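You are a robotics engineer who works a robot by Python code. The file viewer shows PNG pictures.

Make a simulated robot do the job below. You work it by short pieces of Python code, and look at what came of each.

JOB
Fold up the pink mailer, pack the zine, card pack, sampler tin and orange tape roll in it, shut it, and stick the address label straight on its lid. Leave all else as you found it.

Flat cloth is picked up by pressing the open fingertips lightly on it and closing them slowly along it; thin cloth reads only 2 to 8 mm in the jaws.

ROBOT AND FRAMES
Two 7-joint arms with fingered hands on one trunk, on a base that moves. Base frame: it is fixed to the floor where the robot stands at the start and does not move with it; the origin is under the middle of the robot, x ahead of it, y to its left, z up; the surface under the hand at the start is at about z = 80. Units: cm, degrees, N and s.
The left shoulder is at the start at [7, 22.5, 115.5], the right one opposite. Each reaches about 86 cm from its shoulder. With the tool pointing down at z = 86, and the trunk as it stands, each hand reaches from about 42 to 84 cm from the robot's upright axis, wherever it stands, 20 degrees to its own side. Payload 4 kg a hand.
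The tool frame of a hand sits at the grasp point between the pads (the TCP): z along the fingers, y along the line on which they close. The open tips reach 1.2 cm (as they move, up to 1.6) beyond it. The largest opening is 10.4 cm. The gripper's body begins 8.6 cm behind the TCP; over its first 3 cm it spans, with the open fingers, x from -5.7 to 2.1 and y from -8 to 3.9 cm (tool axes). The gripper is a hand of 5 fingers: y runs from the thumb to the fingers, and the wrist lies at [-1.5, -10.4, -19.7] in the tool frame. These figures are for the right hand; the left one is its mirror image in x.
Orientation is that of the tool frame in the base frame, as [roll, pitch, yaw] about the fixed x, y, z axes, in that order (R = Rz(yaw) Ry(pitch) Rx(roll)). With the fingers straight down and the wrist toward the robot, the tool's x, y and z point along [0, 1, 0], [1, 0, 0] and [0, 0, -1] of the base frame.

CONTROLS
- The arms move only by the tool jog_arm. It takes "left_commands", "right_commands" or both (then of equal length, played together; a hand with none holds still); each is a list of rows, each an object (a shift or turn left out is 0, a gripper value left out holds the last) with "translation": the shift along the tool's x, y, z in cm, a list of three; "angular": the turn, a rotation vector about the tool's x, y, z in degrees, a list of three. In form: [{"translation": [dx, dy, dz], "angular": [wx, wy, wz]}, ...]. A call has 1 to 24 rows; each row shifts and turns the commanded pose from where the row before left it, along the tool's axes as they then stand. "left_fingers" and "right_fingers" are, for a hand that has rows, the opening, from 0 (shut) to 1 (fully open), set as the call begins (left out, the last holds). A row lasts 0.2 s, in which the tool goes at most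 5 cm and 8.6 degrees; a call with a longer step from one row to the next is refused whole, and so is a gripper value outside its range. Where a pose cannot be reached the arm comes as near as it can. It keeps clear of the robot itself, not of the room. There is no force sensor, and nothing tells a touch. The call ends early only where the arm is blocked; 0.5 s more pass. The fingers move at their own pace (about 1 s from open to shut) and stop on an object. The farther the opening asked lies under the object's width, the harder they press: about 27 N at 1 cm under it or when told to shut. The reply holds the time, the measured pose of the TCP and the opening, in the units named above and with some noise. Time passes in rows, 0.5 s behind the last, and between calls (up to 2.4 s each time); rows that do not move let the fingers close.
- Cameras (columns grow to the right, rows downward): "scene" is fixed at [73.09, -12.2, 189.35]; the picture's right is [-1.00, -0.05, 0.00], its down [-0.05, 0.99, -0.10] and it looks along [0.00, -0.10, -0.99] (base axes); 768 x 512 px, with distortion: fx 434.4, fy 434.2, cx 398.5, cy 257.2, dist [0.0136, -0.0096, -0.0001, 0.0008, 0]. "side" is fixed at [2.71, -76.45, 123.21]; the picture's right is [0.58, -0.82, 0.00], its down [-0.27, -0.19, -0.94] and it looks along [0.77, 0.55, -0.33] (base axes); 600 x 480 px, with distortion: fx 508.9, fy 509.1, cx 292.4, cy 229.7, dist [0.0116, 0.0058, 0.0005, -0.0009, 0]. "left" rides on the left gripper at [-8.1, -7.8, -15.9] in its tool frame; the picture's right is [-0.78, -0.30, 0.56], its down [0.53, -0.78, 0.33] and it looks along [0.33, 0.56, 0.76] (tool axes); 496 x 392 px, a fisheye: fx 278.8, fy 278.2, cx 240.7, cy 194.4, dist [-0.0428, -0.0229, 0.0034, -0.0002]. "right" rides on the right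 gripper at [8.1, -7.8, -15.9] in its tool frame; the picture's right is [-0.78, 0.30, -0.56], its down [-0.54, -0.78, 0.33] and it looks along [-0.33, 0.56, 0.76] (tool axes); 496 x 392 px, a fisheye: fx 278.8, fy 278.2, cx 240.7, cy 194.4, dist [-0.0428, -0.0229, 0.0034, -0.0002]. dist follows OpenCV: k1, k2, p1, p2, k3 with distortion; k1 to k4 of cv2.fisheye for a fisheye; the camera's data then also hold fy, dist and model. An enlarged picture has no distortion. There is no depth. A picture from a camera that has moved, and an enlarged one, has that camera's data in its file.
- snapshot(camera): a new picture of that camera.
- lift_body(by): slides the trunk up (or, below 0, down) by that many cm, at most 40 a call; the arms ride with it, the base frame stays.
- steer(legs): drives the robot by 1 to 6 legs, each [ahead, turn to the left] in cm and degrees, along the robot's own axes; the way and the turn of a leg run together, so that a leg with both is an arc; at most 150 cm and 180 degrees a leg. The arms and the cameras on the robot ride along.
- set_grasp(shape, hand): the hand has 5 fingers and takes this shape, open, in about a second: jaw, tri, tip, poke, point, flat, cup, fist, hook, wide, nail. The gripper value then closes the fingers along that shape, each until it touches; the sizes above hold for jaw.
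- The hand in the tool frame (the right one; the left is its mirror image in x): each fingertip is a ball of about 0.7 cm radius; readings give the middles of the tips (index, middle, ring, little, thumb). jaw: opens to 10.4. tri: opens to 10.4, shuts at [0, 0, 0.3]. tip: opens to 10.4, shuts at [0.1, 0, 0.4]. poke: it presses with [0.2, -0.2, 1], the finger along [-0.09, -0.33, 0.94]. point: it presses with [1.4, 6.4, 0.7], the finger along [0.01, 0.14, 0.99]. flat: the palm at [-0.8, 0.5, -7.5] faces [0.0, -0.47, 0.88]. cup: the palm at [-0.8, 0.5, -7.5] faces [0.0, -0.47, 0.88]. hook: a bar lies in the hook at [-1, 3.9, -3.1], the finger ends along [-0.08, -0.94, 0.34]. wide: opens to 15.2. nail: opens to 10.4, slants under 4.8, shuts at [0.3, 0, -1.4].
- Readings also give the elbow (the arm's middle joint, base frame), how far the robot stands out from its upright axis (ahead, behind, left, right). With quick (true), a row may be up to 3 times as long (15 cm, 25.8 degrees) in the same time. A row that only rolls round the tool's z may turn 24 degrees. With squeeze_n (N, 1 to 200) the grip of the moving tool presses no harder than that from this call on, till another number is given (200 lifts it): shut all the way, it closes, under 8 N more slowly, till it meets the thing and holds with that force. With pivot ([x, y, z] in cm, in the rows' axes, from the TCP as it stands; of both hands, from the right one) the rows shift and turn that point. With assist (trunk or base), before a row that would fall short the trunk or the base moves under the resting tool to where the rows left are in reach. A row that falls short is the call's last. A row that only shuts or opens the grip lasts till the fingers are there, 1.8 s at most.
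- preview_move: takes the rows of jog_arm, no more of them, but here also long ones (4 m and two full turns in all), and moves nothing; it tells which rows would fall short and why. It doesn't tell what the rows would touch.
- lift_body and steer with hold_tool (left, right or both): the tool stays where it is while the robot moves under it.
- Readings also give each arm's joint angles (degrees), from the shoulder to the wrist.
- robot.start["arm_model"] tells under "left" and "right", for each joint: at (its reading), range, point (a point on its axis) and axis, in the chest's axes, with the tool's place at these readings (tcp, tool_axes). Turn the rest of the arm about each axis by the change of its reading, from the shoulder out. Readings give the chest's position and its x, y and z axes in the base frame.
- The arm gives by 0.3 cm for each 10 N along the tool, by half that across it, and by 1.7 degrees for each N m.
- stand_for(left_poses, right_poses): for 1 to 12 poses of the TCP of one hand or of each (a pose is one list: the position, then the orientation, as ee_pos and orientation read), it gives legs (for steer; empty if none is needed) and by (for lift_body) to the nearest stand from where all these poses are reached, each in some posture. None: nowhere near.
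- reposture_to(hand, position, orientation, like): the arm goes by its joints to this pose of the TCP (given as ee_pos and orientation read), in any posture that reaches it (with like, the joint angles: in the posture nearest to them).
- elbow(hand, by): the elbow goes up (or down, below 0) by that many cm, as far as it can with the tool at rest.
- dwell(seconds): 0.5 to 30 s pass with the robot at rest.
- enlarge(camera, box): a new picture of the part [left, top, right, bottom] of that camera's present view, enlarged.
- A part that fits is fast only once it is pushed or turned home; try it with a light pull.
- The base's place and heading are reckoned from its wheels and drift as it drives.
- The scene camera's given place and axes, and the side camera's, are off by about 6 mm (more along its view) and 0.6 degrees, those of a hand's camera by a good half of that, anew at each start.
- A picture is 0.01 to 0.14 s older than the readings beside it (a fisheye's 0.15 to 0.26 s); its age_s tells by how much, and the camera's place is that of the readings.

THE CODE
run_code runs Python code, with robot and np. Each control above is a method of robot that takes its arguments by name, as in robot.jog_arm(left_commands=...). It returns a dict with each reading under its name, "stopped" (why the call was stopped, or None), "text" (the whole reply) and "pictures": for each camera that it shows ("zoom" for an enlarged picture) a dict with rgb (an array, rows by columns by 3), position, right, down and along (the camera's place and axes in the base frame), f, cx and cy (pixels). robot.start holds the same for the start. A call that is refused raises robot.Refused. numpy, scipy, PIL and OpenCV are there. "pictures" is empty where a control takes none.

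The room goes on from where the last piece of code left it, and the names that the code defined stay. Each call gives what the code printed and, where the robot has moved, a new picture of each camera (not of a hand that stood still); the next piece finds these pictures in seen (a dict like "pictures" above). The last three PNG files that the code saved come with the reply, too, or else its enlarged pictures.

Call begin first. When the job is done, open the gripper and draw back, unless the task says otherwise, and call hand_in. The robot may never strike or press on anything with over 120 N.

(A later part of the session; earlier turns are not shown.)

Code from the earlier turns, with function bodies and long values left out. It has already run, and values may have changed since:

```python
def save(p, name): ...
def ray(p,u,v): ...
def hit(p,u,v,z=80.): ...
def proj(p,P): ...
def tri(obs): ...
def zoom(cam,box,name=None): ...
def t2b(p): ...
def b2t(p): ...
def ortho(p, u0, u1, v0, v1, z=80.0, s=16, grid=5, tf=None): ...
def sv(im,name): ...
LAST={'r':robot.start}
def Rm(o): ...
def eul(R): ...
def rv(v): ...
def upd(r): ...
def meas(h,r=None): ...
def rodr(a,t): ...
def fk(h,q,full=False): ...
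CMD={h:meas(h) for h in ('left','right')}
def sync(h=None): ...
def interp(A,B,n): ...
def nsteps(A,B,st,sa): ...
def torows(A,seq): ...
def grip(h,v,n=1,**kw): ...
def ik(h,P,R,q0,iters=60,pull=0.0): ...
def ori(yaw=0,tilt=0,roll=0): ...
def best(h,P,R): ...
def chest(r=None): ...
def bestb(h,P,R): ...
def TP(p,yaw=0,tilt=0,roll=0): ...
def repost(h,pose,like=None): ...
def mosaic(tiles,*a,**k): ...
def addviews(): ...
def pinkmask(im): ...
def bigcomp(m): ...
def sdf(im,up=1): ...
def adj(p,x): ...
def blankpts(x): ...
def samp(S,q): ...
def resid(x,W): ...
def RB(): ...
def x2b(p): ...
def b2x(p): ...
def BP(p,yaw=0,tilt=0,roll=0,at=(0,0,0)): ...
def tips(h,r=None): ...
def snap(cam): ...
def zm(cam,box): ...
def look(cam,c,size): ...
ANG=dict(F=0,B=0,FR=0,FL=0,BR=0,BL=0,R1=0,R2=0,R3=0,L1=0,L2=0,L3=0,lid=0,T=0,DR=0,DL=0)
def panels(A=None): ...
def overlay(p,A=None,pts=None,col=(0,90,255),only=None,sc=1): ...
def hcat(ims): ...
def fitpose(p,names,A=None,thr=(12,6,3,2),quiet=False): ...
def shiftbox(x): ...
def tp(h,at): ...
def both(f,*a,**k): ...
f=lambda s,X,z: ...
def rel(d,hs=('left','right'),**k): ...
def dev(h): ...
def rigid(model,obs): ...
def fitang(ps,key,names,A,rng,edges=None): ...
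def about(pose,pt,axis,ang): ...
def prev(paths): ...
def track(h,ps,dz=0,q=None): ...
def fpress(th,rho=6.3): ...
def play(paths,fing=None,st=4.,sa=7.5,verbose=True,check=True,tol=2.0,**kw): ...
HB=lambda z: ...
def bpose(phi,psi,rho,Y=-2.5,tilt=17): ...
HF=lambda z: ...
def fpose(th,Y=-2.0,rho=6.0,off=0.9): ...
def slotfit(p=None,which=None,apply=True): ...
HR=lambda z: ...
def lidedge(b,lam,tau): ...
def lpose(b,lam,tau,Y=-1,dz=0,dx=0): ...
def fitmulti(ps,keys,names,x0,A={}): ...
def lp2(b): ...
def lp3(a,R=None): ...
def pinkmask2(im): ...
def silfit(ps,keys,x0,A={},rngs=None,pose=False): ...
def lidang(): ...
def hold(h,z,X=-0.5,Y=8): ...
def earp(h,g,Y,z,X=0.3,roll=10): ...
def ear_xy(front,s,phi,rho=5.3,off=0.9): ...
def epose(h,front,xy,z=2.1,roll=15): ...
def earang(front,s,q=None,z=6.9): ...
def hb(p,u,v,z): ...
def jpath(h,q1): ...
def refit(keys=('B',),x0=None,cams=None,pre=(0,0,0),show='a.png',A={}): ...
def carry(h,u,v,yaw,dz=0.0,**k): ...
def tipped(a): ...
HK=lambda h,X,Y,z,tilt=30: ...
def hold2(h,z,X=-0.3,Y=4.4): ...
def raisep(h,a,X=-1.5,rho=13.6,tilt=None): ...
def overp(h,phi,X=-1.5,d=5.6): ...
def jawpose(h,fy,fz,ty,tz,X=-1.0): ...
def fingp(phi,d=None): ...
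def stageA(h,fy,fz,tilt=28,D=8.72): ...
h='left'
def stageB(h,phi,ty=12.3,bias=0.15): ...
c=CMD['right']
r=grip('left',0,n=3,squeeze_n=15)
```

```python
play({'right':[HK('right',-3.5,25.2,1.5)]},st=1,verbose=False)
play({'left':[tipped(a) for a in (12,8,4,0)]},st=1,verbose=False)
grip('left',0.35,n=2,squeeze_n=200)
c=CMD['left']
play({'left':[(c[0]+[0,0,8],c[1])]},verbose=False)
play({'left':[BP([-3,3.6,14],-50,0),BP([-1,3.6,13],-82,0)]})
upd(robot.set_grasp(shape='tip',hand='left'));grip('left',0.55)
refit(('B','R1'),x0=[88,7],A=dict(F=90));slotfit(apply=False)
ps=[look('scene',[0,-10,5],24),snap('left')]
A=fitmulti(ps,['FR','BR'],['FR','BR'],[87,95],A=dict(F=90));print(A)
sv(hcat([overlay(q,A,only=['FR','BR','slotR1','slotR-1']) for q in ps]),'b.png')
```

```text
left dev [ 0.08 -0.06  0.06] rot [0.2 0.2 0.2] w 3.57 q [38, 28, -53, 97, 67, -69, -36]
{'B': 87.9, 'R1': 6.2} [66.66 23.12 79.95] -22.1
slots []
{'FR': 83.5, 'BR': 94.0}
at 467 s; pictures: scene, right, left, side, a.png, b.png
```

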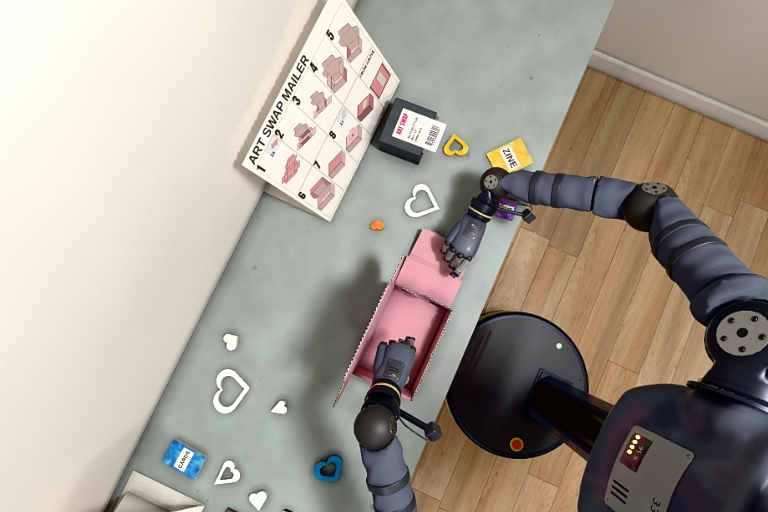

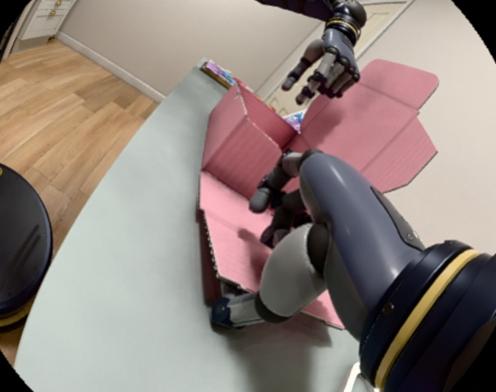

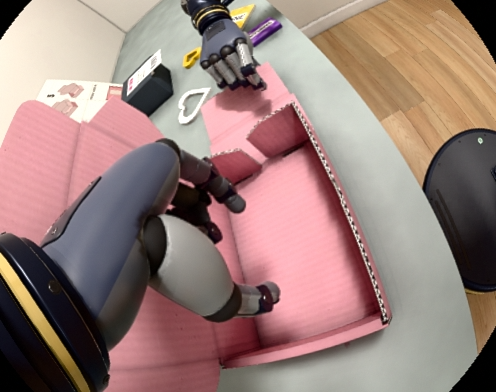

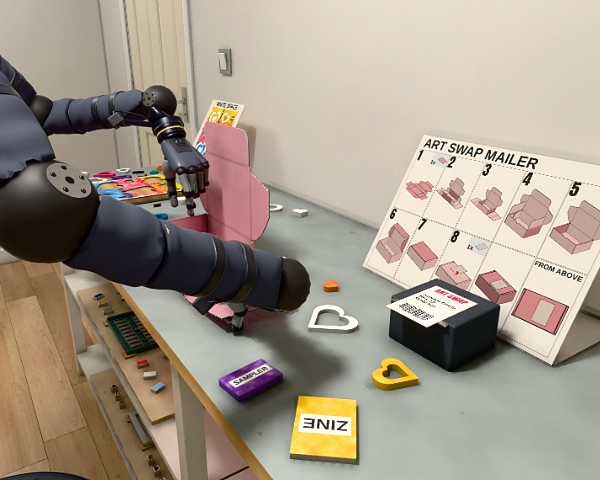

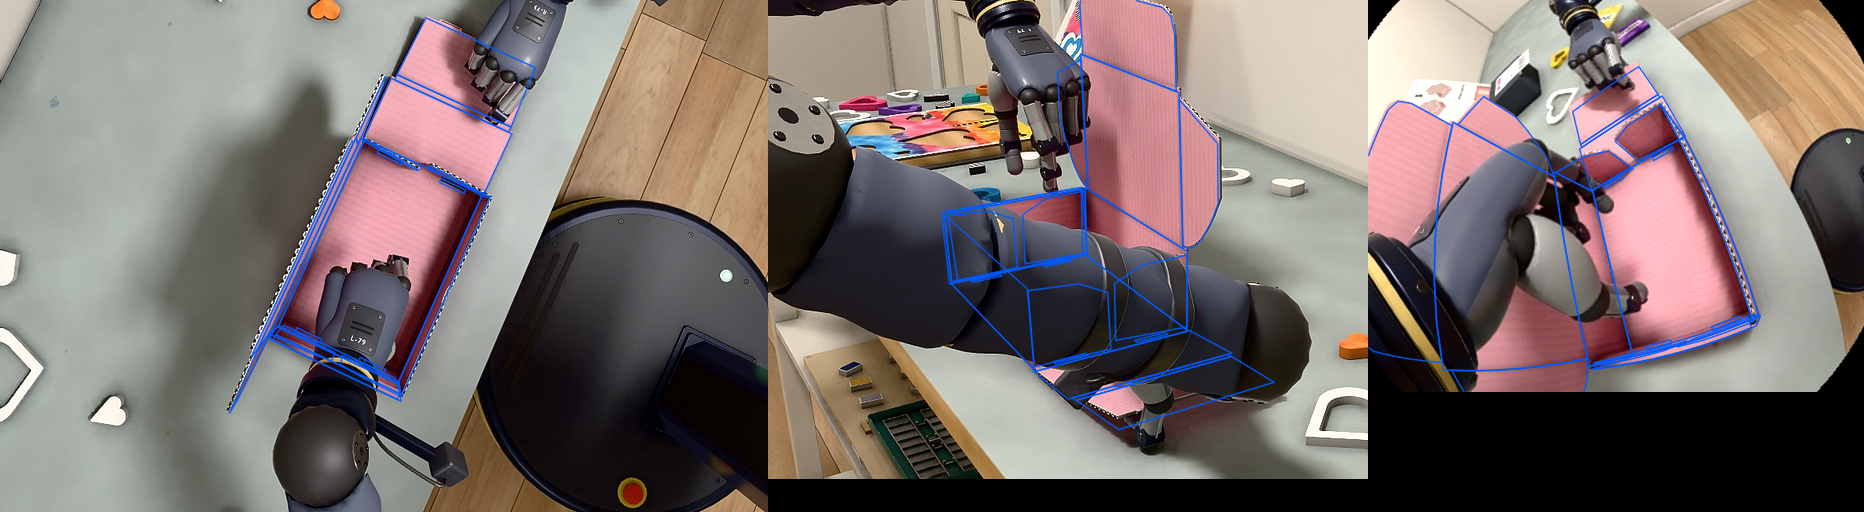

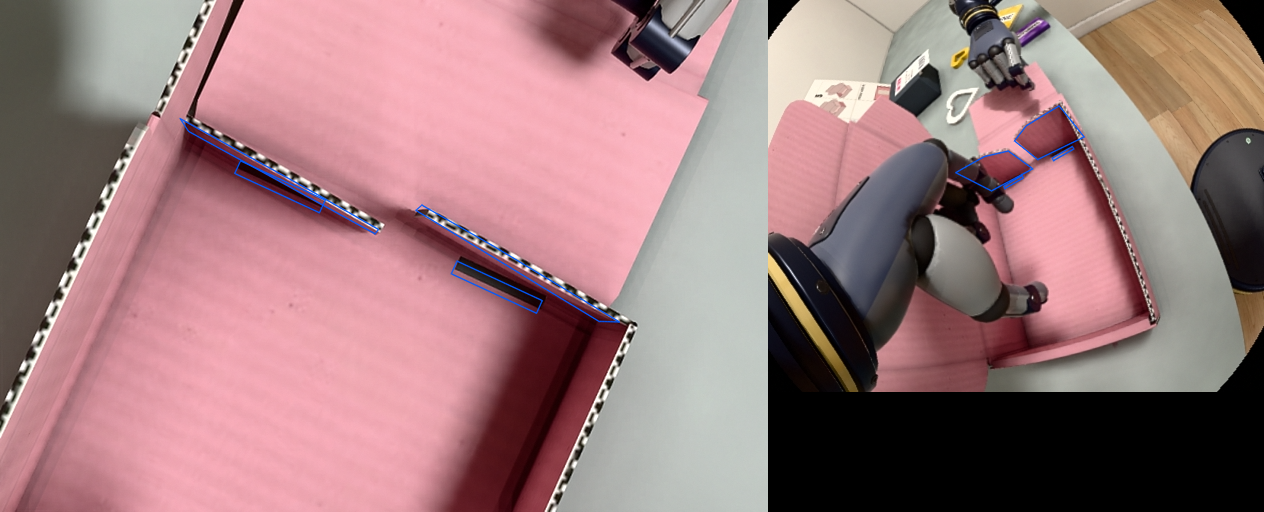

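```python
play({'left':[hold2('left',11,Y=3.6),hold2('left',1.9,Y=3.6)]},verbose=False);play({'left':[hold2('left',0.35,Y=3.6)]},st=0.8)
refit(('B','R1'),x0=[88,8],A=dict(F=90),show=None);slotfit(apply=False)
h='right';t=tips(h)[4];print(t)
X0=t[0]
play({h:[raisep(h,a,X) for a,X in ((14,X0),(22,X0+.3),(30,-2.2),(40,-1.8),(50,-1.5),(60,-1.5),(68,-1.5),(76,-1.5),(84,-1.5),(90,-1.5),(95,-1.5))]},st=1.5);print(dev('left'))
sv(hcat([snap('right')['rgb'],snap('left')['rgb'],look('scene',[0,-8,7],30)['rgb']]),'a.png')
```

```text
left dev [ 0.05 -0.24  0.75] rot [-0.1  0.1  0. ] w 5.62 q [32, 23, -55, 79, 67, -57, -51]
{'B': 87.7, 'R1': 10.7} [66.55 23.03 79.95] -22.1
slots []
[ -5.16 -25.67   1.88]
right dev [0.06 0.01 0.29] rot [ 0.  -0.2  0. ] w 4.75 q [39, 41, -59, 91, 107, -54, -71]
[ 0.05 -0.14  0.9 ]
at 474 s; pictures: scene, right, left, side, a.png
```

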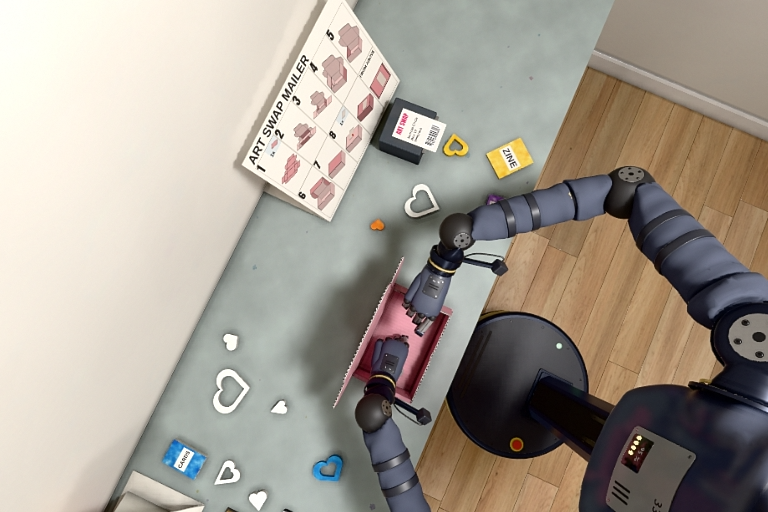

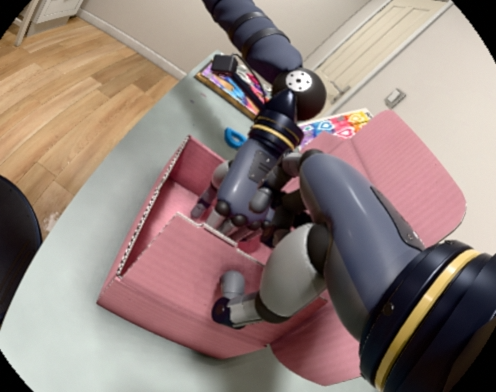

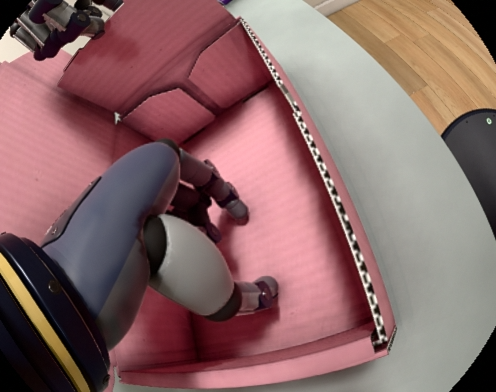

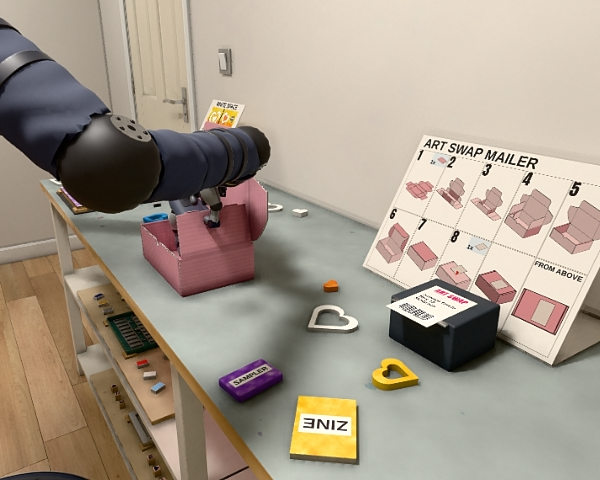

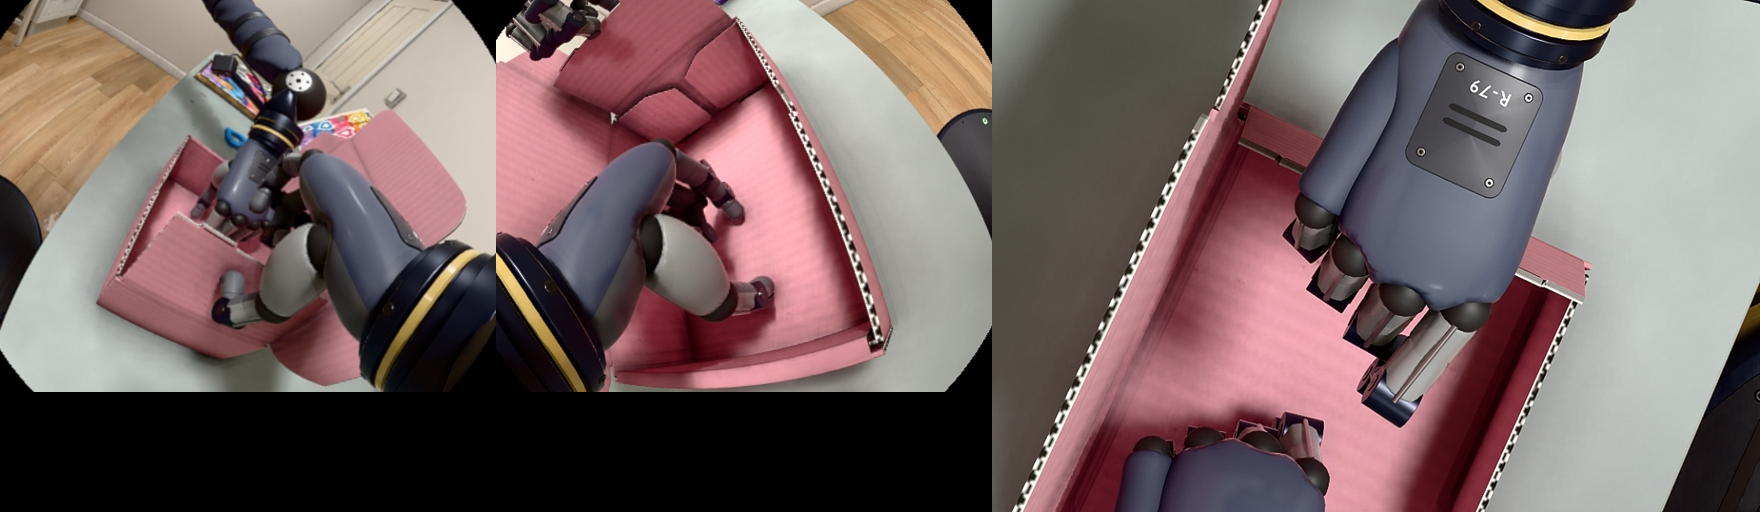

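```python
play({h:[overp(h,a) for a in (20,30,40,50,58,66,72)]},st=1.2);print(dev('left'))
sv(hcat([snap('right')['rgb'],snap('left')['rgb']]),'b.png')
play({h:[overp(h,a) for a in (60,45,30,20)]+[HK(h,-1.5,13.5,14.2,25),HK(h,-1.5,16,14.2,25),HK(h,-1.5,18,17,25),HK(h,-1.5,22,20,25)]},st=1.2,verbose=False)
upd(robot.set_grasp(shape='jaw',hand=h));r=grip(h,0.7);print(r['right_fingertips'])
refit(('B','R1','R2'),x0=[88,58,38],A=dict(F=90,R3=2))
```

```text
right dev [ 0.03 -0.    0.36] rot [ 0.2 -0.2  0. ] w 4.54 q [32, 32, -53, 82, 116, -54, -86]
[ 0.05 -0.14  0.9 ]
[[0.62, 4.27, 0.38], [-1.08, 4.4, 0.36], [-2.81, 4.45, -0.01], [-4.3, 4.57, -1.37], [0.04, -4.27, 0.27]]
{'B': 88.0, 'R1': 58.4, 'R2': 33.2} [66.63 23.55 79.95] -22.3
at 483 s; pictures: scene, right, side, b.png, a.png
```

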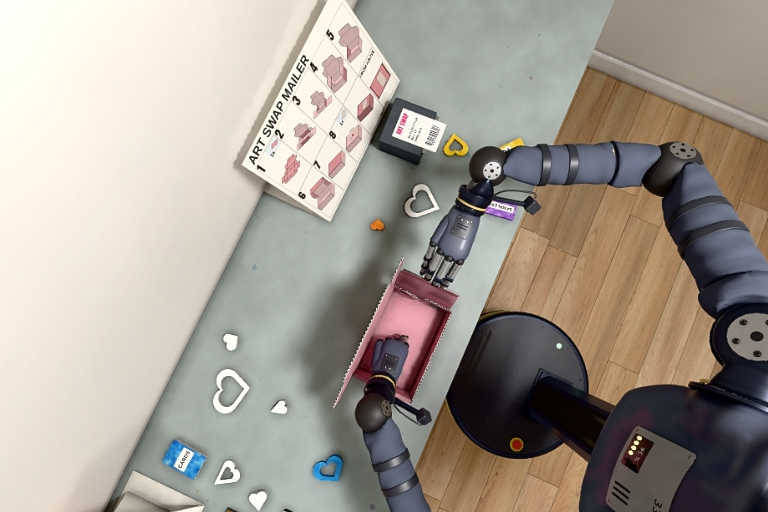

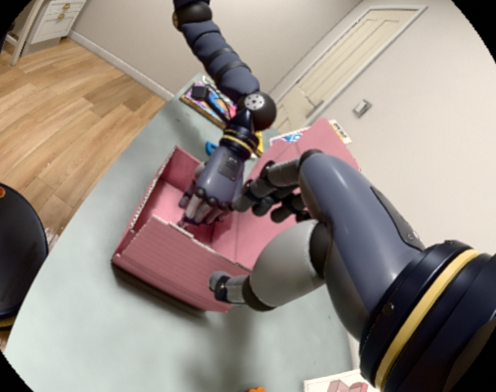

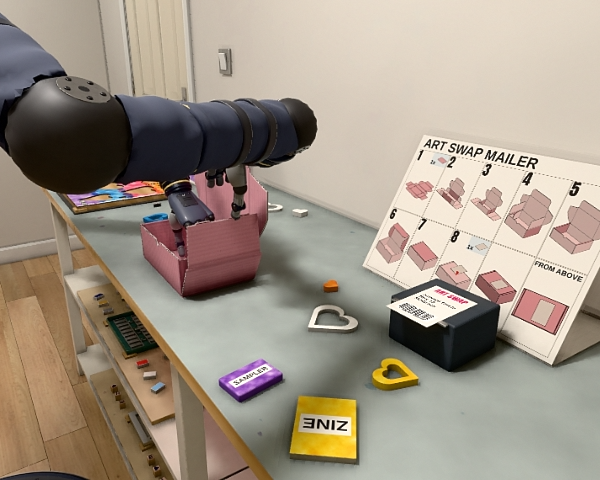

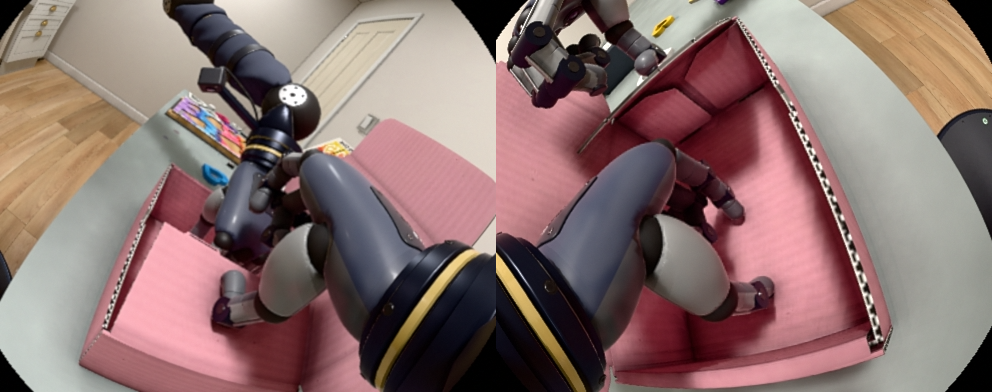

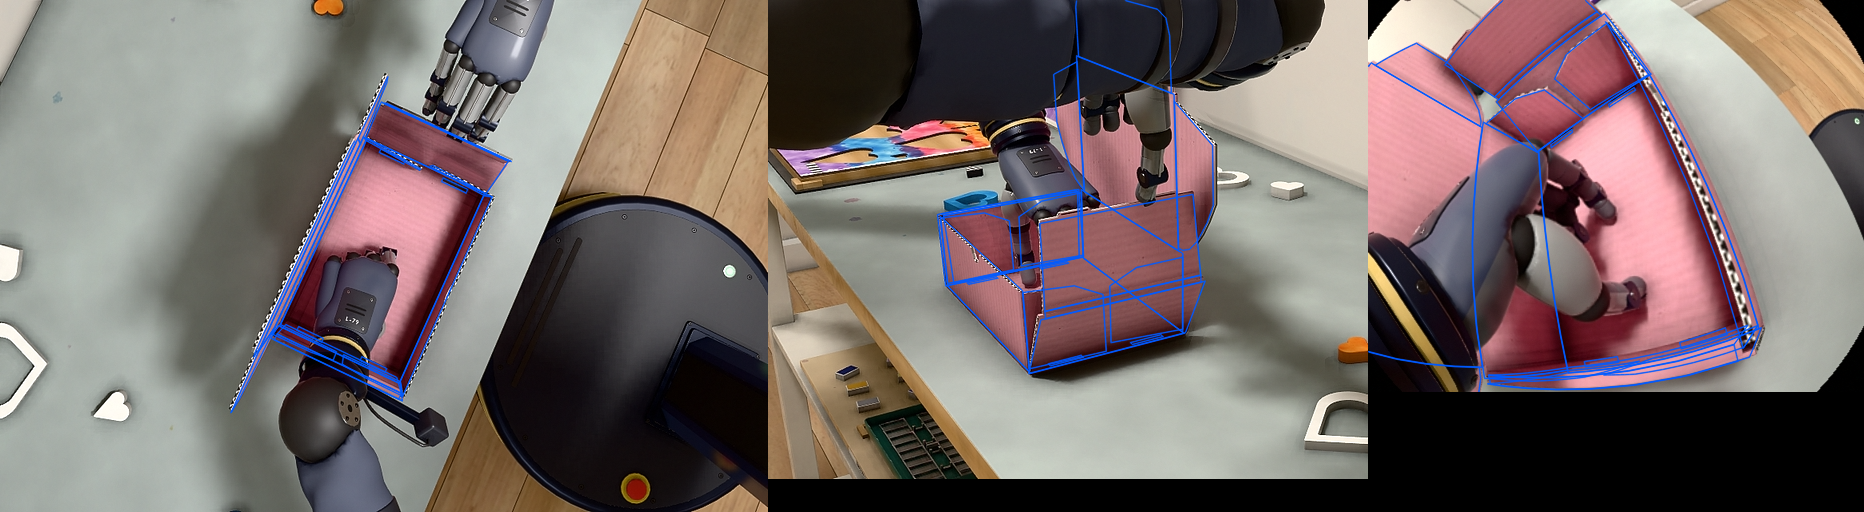

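```python
p=look('scene',[0,-9,0],20);slotfit(apply=False)
sv(hcat([overlay(p,only=['slotR1','slotR-1','F']),overlay(look('side',[-7,-11,3],14),only=['base','F','R1'])]),'a.png')
```

```text
slots []
at 483 s; pictures: a.png
```

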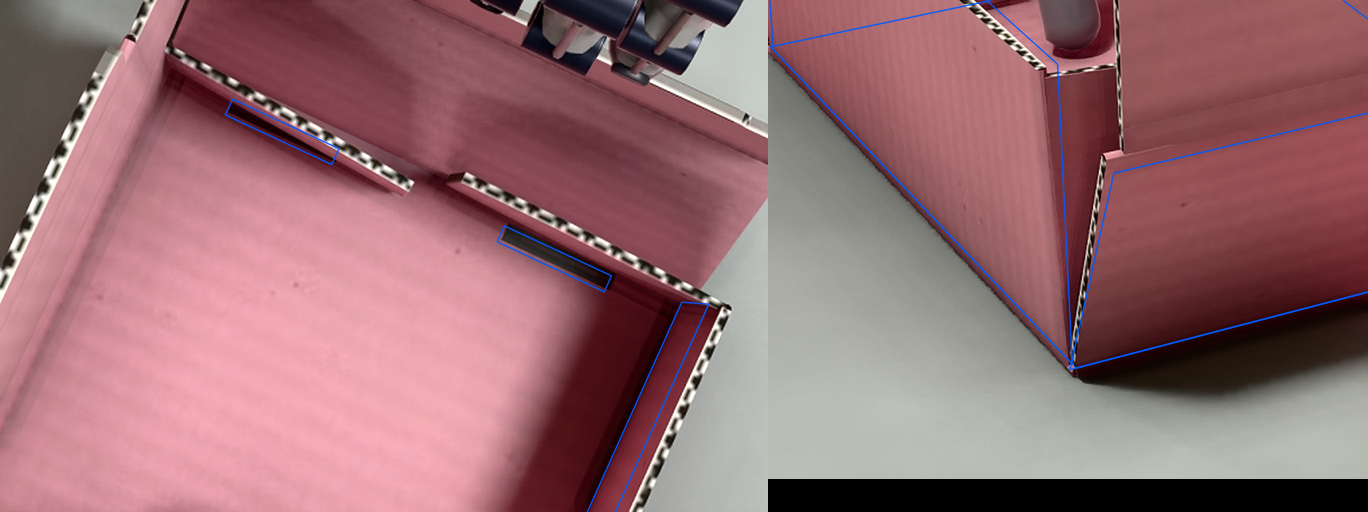

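```python
def fingp(phi,d=None):
    d=d or np.interp(phi,[95,150],[5.5,5.7])
    f=np.radians(phi);hy=11.45-0.64*np.sin(f/2);hz=7.68+0.64*np.cos(f/2)
    return hy-d*np.sin(f)+0.88*np.cos(f),hz+d*np.cos(f)+0.88*np.sin(f)
play({h:[stageA(h,19,20),stageA(h,18.5,12.3)]},verbose=False)
play({h:[stageA(h,16,12.3),stageA(h,12,12.8),stageA(h,9,12.7)]+[stageA(h,*fingp(p)) for p in (55,65,75,85,95)]},st=1.2);print(dev('left'),tips(h)[[0,1,2,4]])
sv(hcat([snap('right')['rgb'],snap('left')['rgb']]),'b.png')
def stageB(h,phi,ty=12.3,bias=0.15):
    fy,fz=fingp(phi);tz=np.interp(phi,[95,140,165],[4.4,3.5,2.9])
    P,g=jawpose(h,fy+bias,fz,ty,tz)
    r=play({h:[P]},fing={h:g},st=1.0,verbose=False);t=tips(h)
    print(phi,'g',round(g,2),'w',r[h+'_width'],'want',round(fy,2),round(fz,2),'idx',t[0],'mid',t[1],'th',t[4],'dev',dev(h))
for phi in (100,110,120,130,140,150,158,165): stageB(h,phi)
sv(hcat([look('left',[-3,-10,1],10)['rgb'],look('right',[-7,-11,7],8)['rgb']]),'a.png')
```

```text
right dev [-0.11  0.11  0.36] rot [ 0.1 -0.  -0. ] w 7.42 q [32, 35, -53, 74, 118, -58, -93]
[ 0.05 -0.14  0.91] [[ -1.71  -5.34   8.8 ]
 [ -0.02  -5.19   8.88]
 [  1.7   -5.41   9.23]
 [ -0.99 -13.21   4.79]]
100 g 0.6 w 6.72 want 5.37 8.0 idx [-1.55 -5.32  8.4 ] mid [ 0.12 -5.3   8.52] th [ -0.88 -12.6    4.47] dev [ 0.06 -0.06  0.35]
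110 g 0.57 w 6.11 want 5.41 6.97 idx [-1.43 -5.48  7.31] mid [ 0.28 -5.38  7.31] th [ -0.86 -12.46   4.42] dev [ 0.15 -0.07  0.26]
120 g 0.52 w 5.7 want 5.61 5.97 idx [-1.42 -5.66  6.31] mid [ 0.22 -5.64  6.35] th [ -0.79 -12.46   4.2 ] dev [ 0.14 -0.08  0.33]
130 g 0.47 w 5.22 want 5.99 5.01 idx [-1.47 -6.18  5.26] mid [ 0.3  -5.95  5.28] th [ -0.81 -12.57   4.02] dev [ 0.18 -0.17  0.25]
140 g 0.41 w 4.44 want 6.53 4.13 idx [-1.55 -6.53  4.6 ] mid [ 0.14 -6.49  4.57] th [ -0.93 -12.49   4.08] dev [0.06 0.   0.47]
150 g 0.34 w 3.57 want 7.22 3.35 idx [-1.36 -8.07  3.76] mid [ 0.33 -8.07  3.65] th [ -0.78 -12.41   3.72] dev [ 0.19 -0.41  0.35]
158 g 0.27 w 3.03 want 7.87 2.85 idx [-1.48 -8.69  3.27] mid [ 0.25 -8.57  3.32] th [ -0.89 -12.37   3.54] dev [ 0.12 -0.37  0.37]
165 g 0.21 w 2.7 want 8.49 2.49 idx [-1.48 -8.91  3.05] mid [ 0.11 -8.77  3.18] th [ -0.92 -12.41   3.51] dev [ 0.09 -0.14  0.53]
at 494 s; pictures: scene, right, side, b.png, a.png
```

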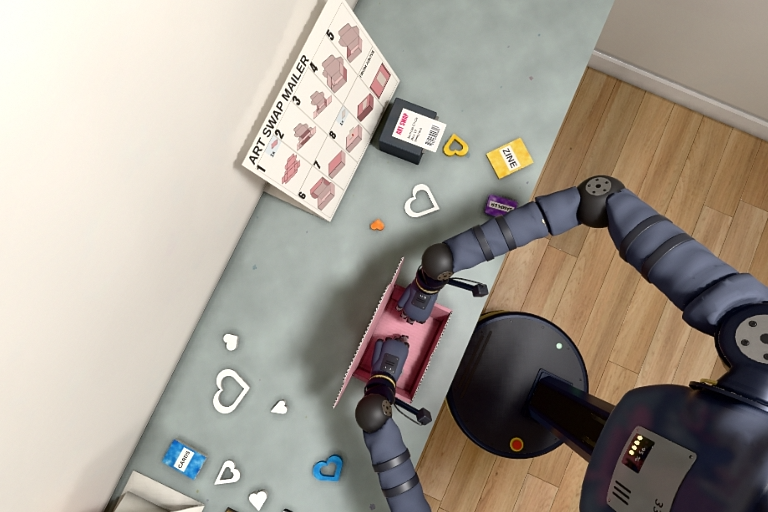

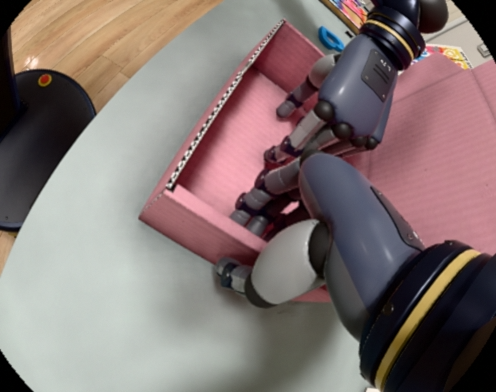

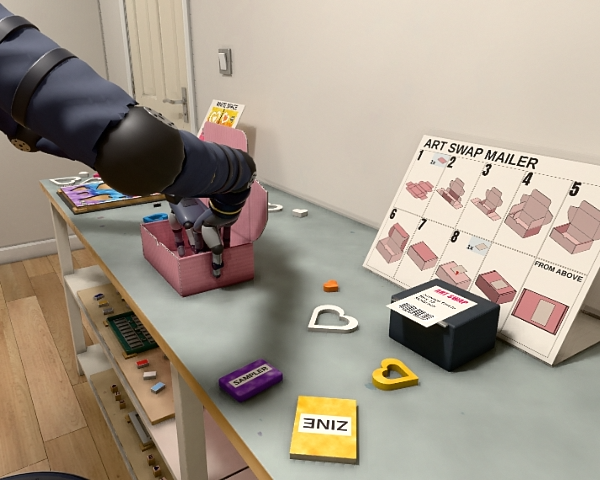

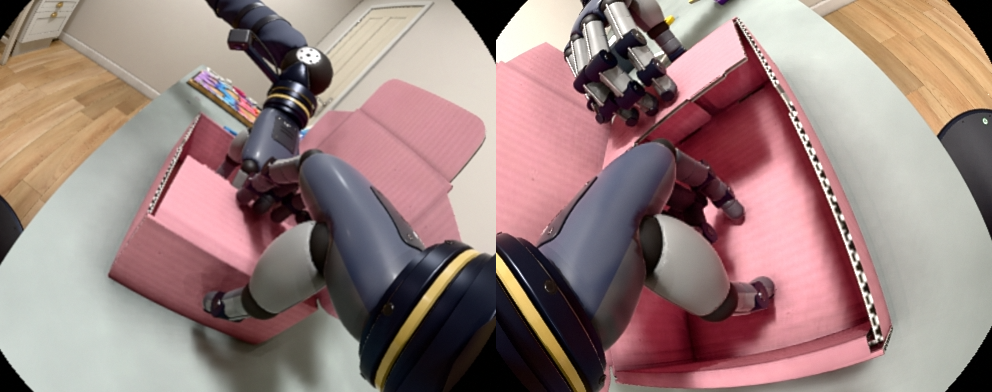

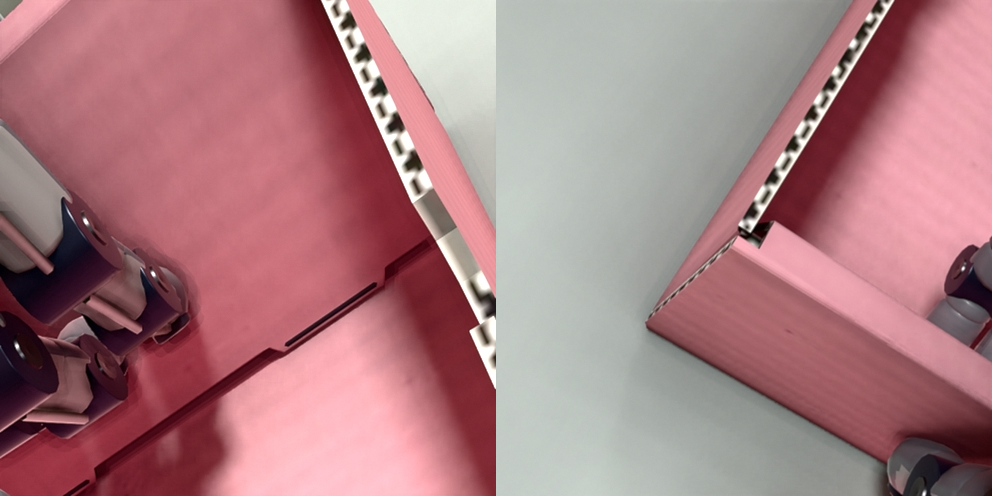

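```python
r=play({h:[(CMD[h][0]+RB()@[0,-0.3,0.25],CMD[h][1])]},fing={h:0},verbose=False);print(r[h+'_width'],tips(h)[[0,4]],dev(h))
for d in ([0,-0.2,0.2],[0,-0.15,0.15],[0,-0.1,0.12]):
    if LAST['r'][h+'_width']<1.4: break
    rel(d,hs=(h,),verbose=False);r=LAST['r'];t=tips(h);print(r[h+'_width'],t[0],t[4],dev(h),dev('left'))
sv(hcat([look('left',[-3,-10,1],10)['rgb'],look('right',[-7,-11,7],8)['rgb']]),'a.png')
```

```text
2.19 [[ -1.37  -9.16   3.23]
 [ -0.86 -12.43   3.67]] [ 0.19 -0.09  0.45]
2.08 [-1.52 -9.43  3.33] [ -1.01 -12.35   3.64] [-0.02 -0.07  0.24] [ 0.05 -0.16  0.91]
1.54 [ -1.42 -10.26   3.37] [ -0.98 -12.06   3.66] [ 0.04 -0.22  0.04] [ 0.06 -0.15  0.91]
1.19 [ -1.6  -10.25   3.4 ] [ -1.   -12.03   3.75] [ 0.02 -0.09  0.01] [ 0.05 -0.15  0.91]
at 497 s; pictures: scene, right, side, a.png
```

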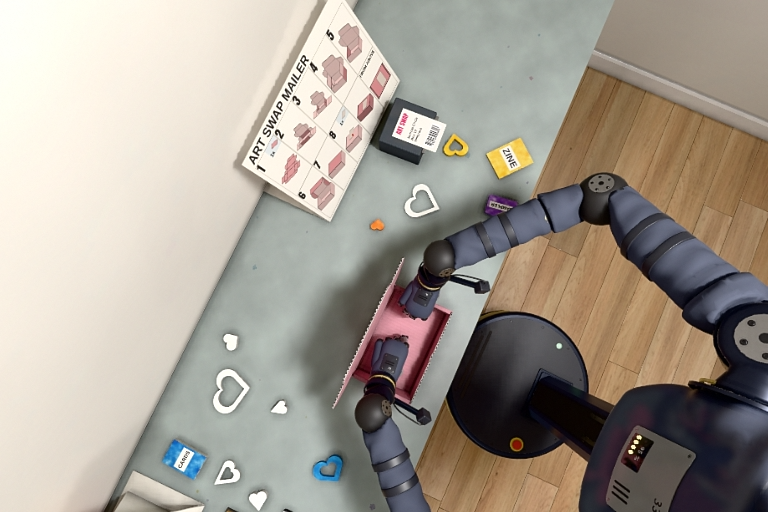

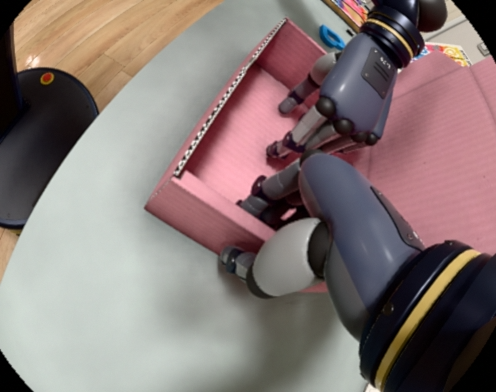

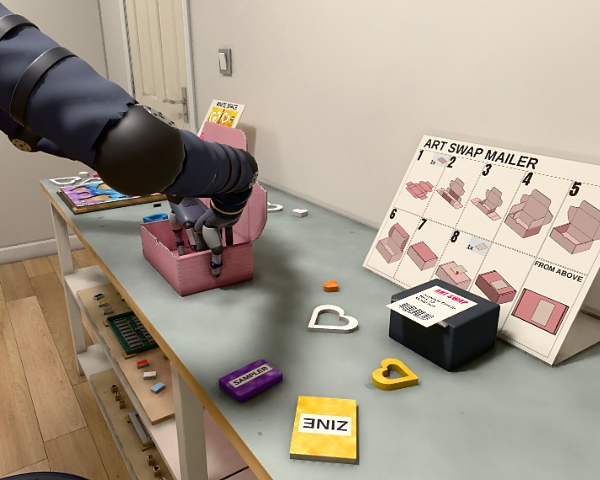

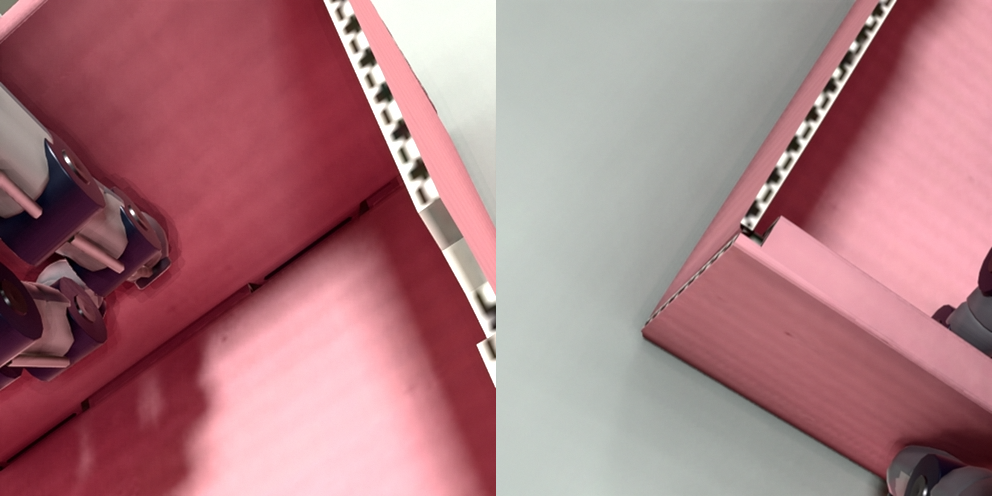

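```python
rel([0,0,-0.7],hs=(h,))
grip(h,0.2,n=2);rel([0,0,0.4],hs=(h,),verbose=False);grip(h,0.4,n=2)
rel([0,0,9],hs=(h,),verbose=False)
play({h:[BP([-2,-24,18],60,10)]},verbose=False)
sv(hcat([look('left',[0,-10,3],16)['rgb'],look('scene',[0,-10,4],22)['rgb']]),'b.png')
c=CMD['left'];play({'left':[(c[0]+[0,0,13],c[1])]},verbose=False);play({'left':[BP([-2,26,20],-50,0)]},verbose=False)
sync()
ANG.update(R1=89,R2=91,R3=90,FR=90,BR=90)
refit(('B','lid','F'),x0=[88,1,88])
sv(hcat([look('scene',[0,0,4],42)['rgb'],look('side',[0,0,5],32)['rgb']]),'c.png')
```

```text
right dev [ 0.07 -0.18  0.56] rot [ 0.1 -0.  -0.1] w 1.19 q [46, 35, -74, 83, 81, -55, -54]
{'B': 87.5, 'lid': 2.2, 'F': 90.8} [66.56 23.68 79.95] -22.5
at 507 s; pictures: scene, right, left, side, b.png, a.png, c.png
```

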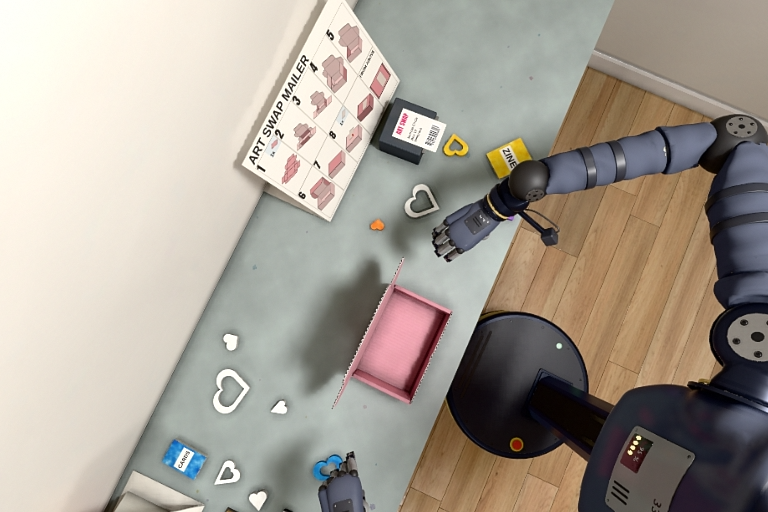

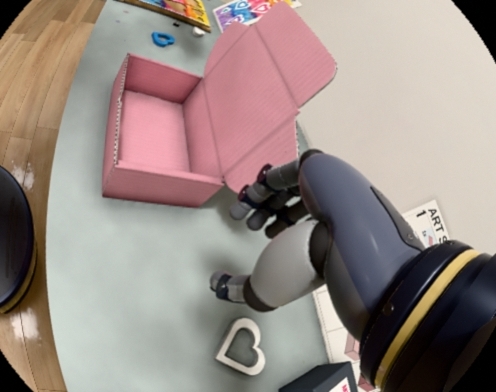

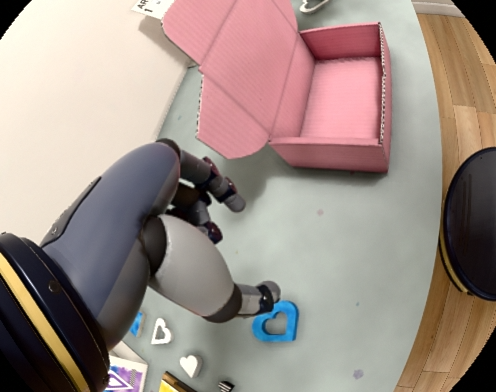

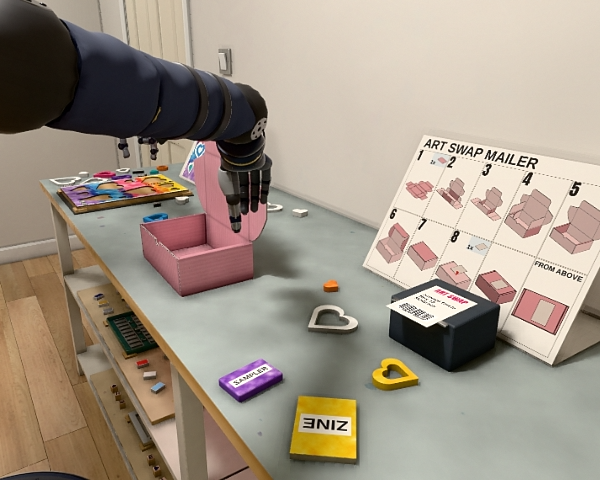

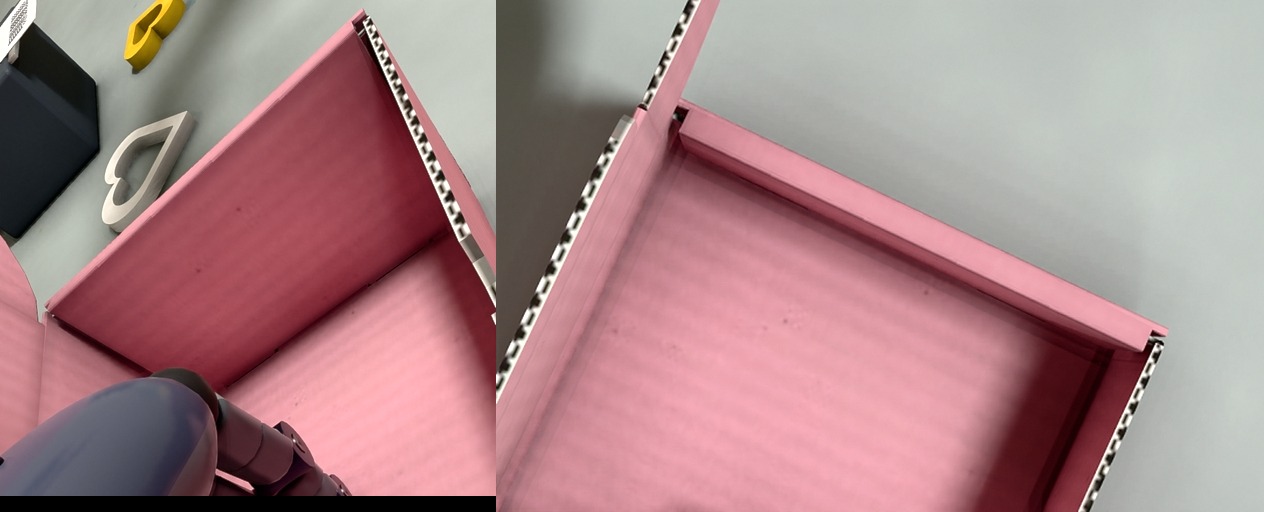

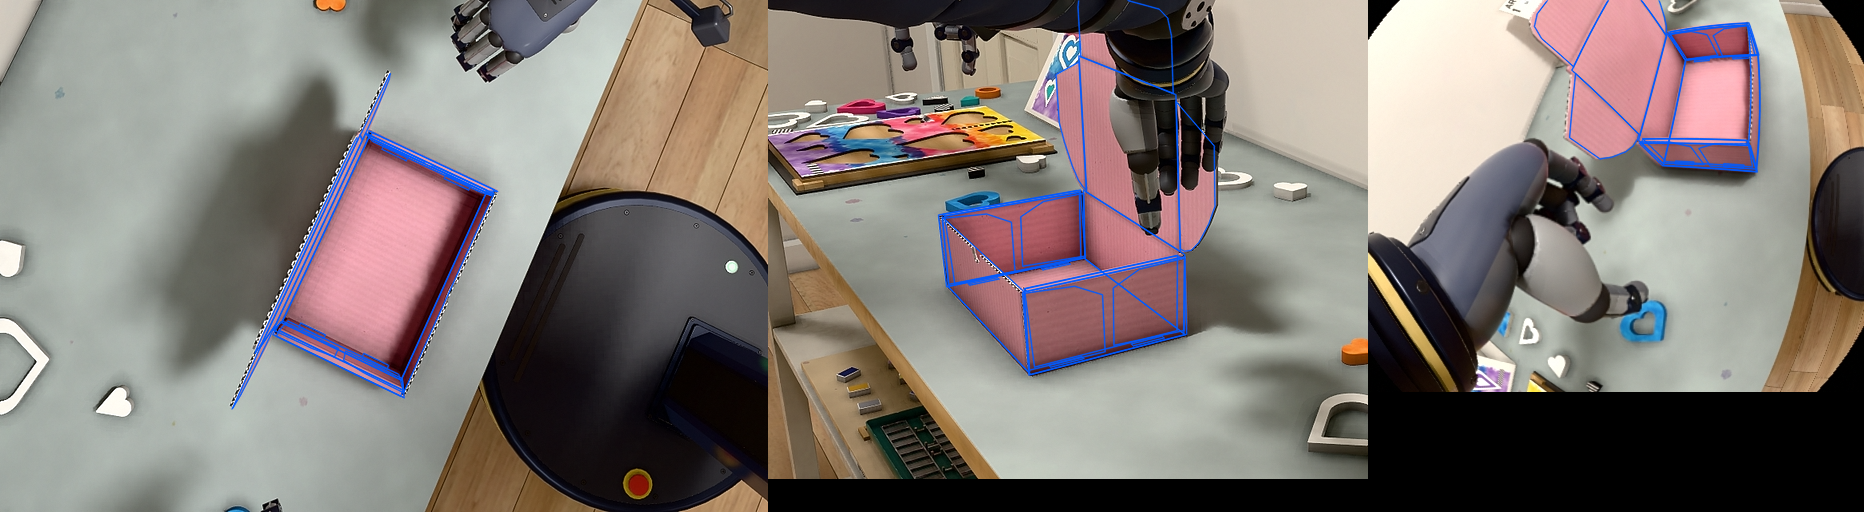

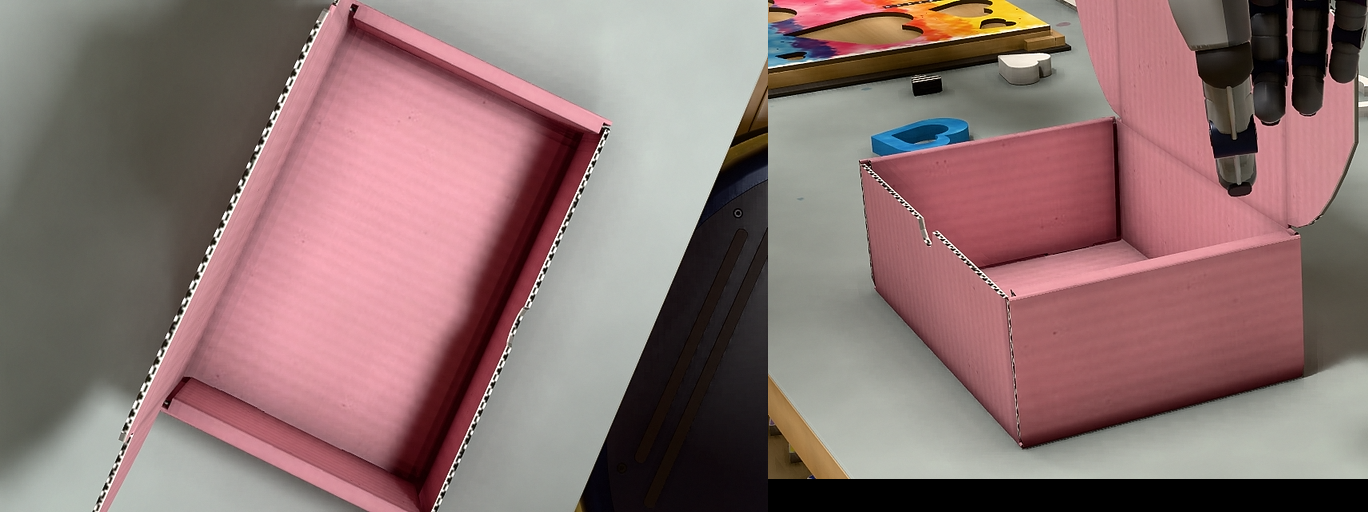

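```python
play({'right':[BP([-6,-12,26],30,0)]},verbose=False)
def lookt(cam,c,size): return look(cam,b2x(t2b(c)),size)
PZ=lookt('scene',[60,-24,81],38);PS=lookt('side',[60,-24,81],32);PC=lookt('scene',[102,71,81],26)
sv(hcat([PZ['rgb'],PS['rgb']]),'a.png');sv(hcat([PC['rgb'],lookt('side',[103,71,81],26)['rgb']]),'b.png')
PL=lookt('scene',[85,-26,86],26);PL2=lookt('side',[85,-26,85],24)
sv(hcat([PL['rgb'],PL2['rgb']]),'c.png')
```

```text
at 509 s; pictures: scene, right, side, a.png, b.png, c.png
```

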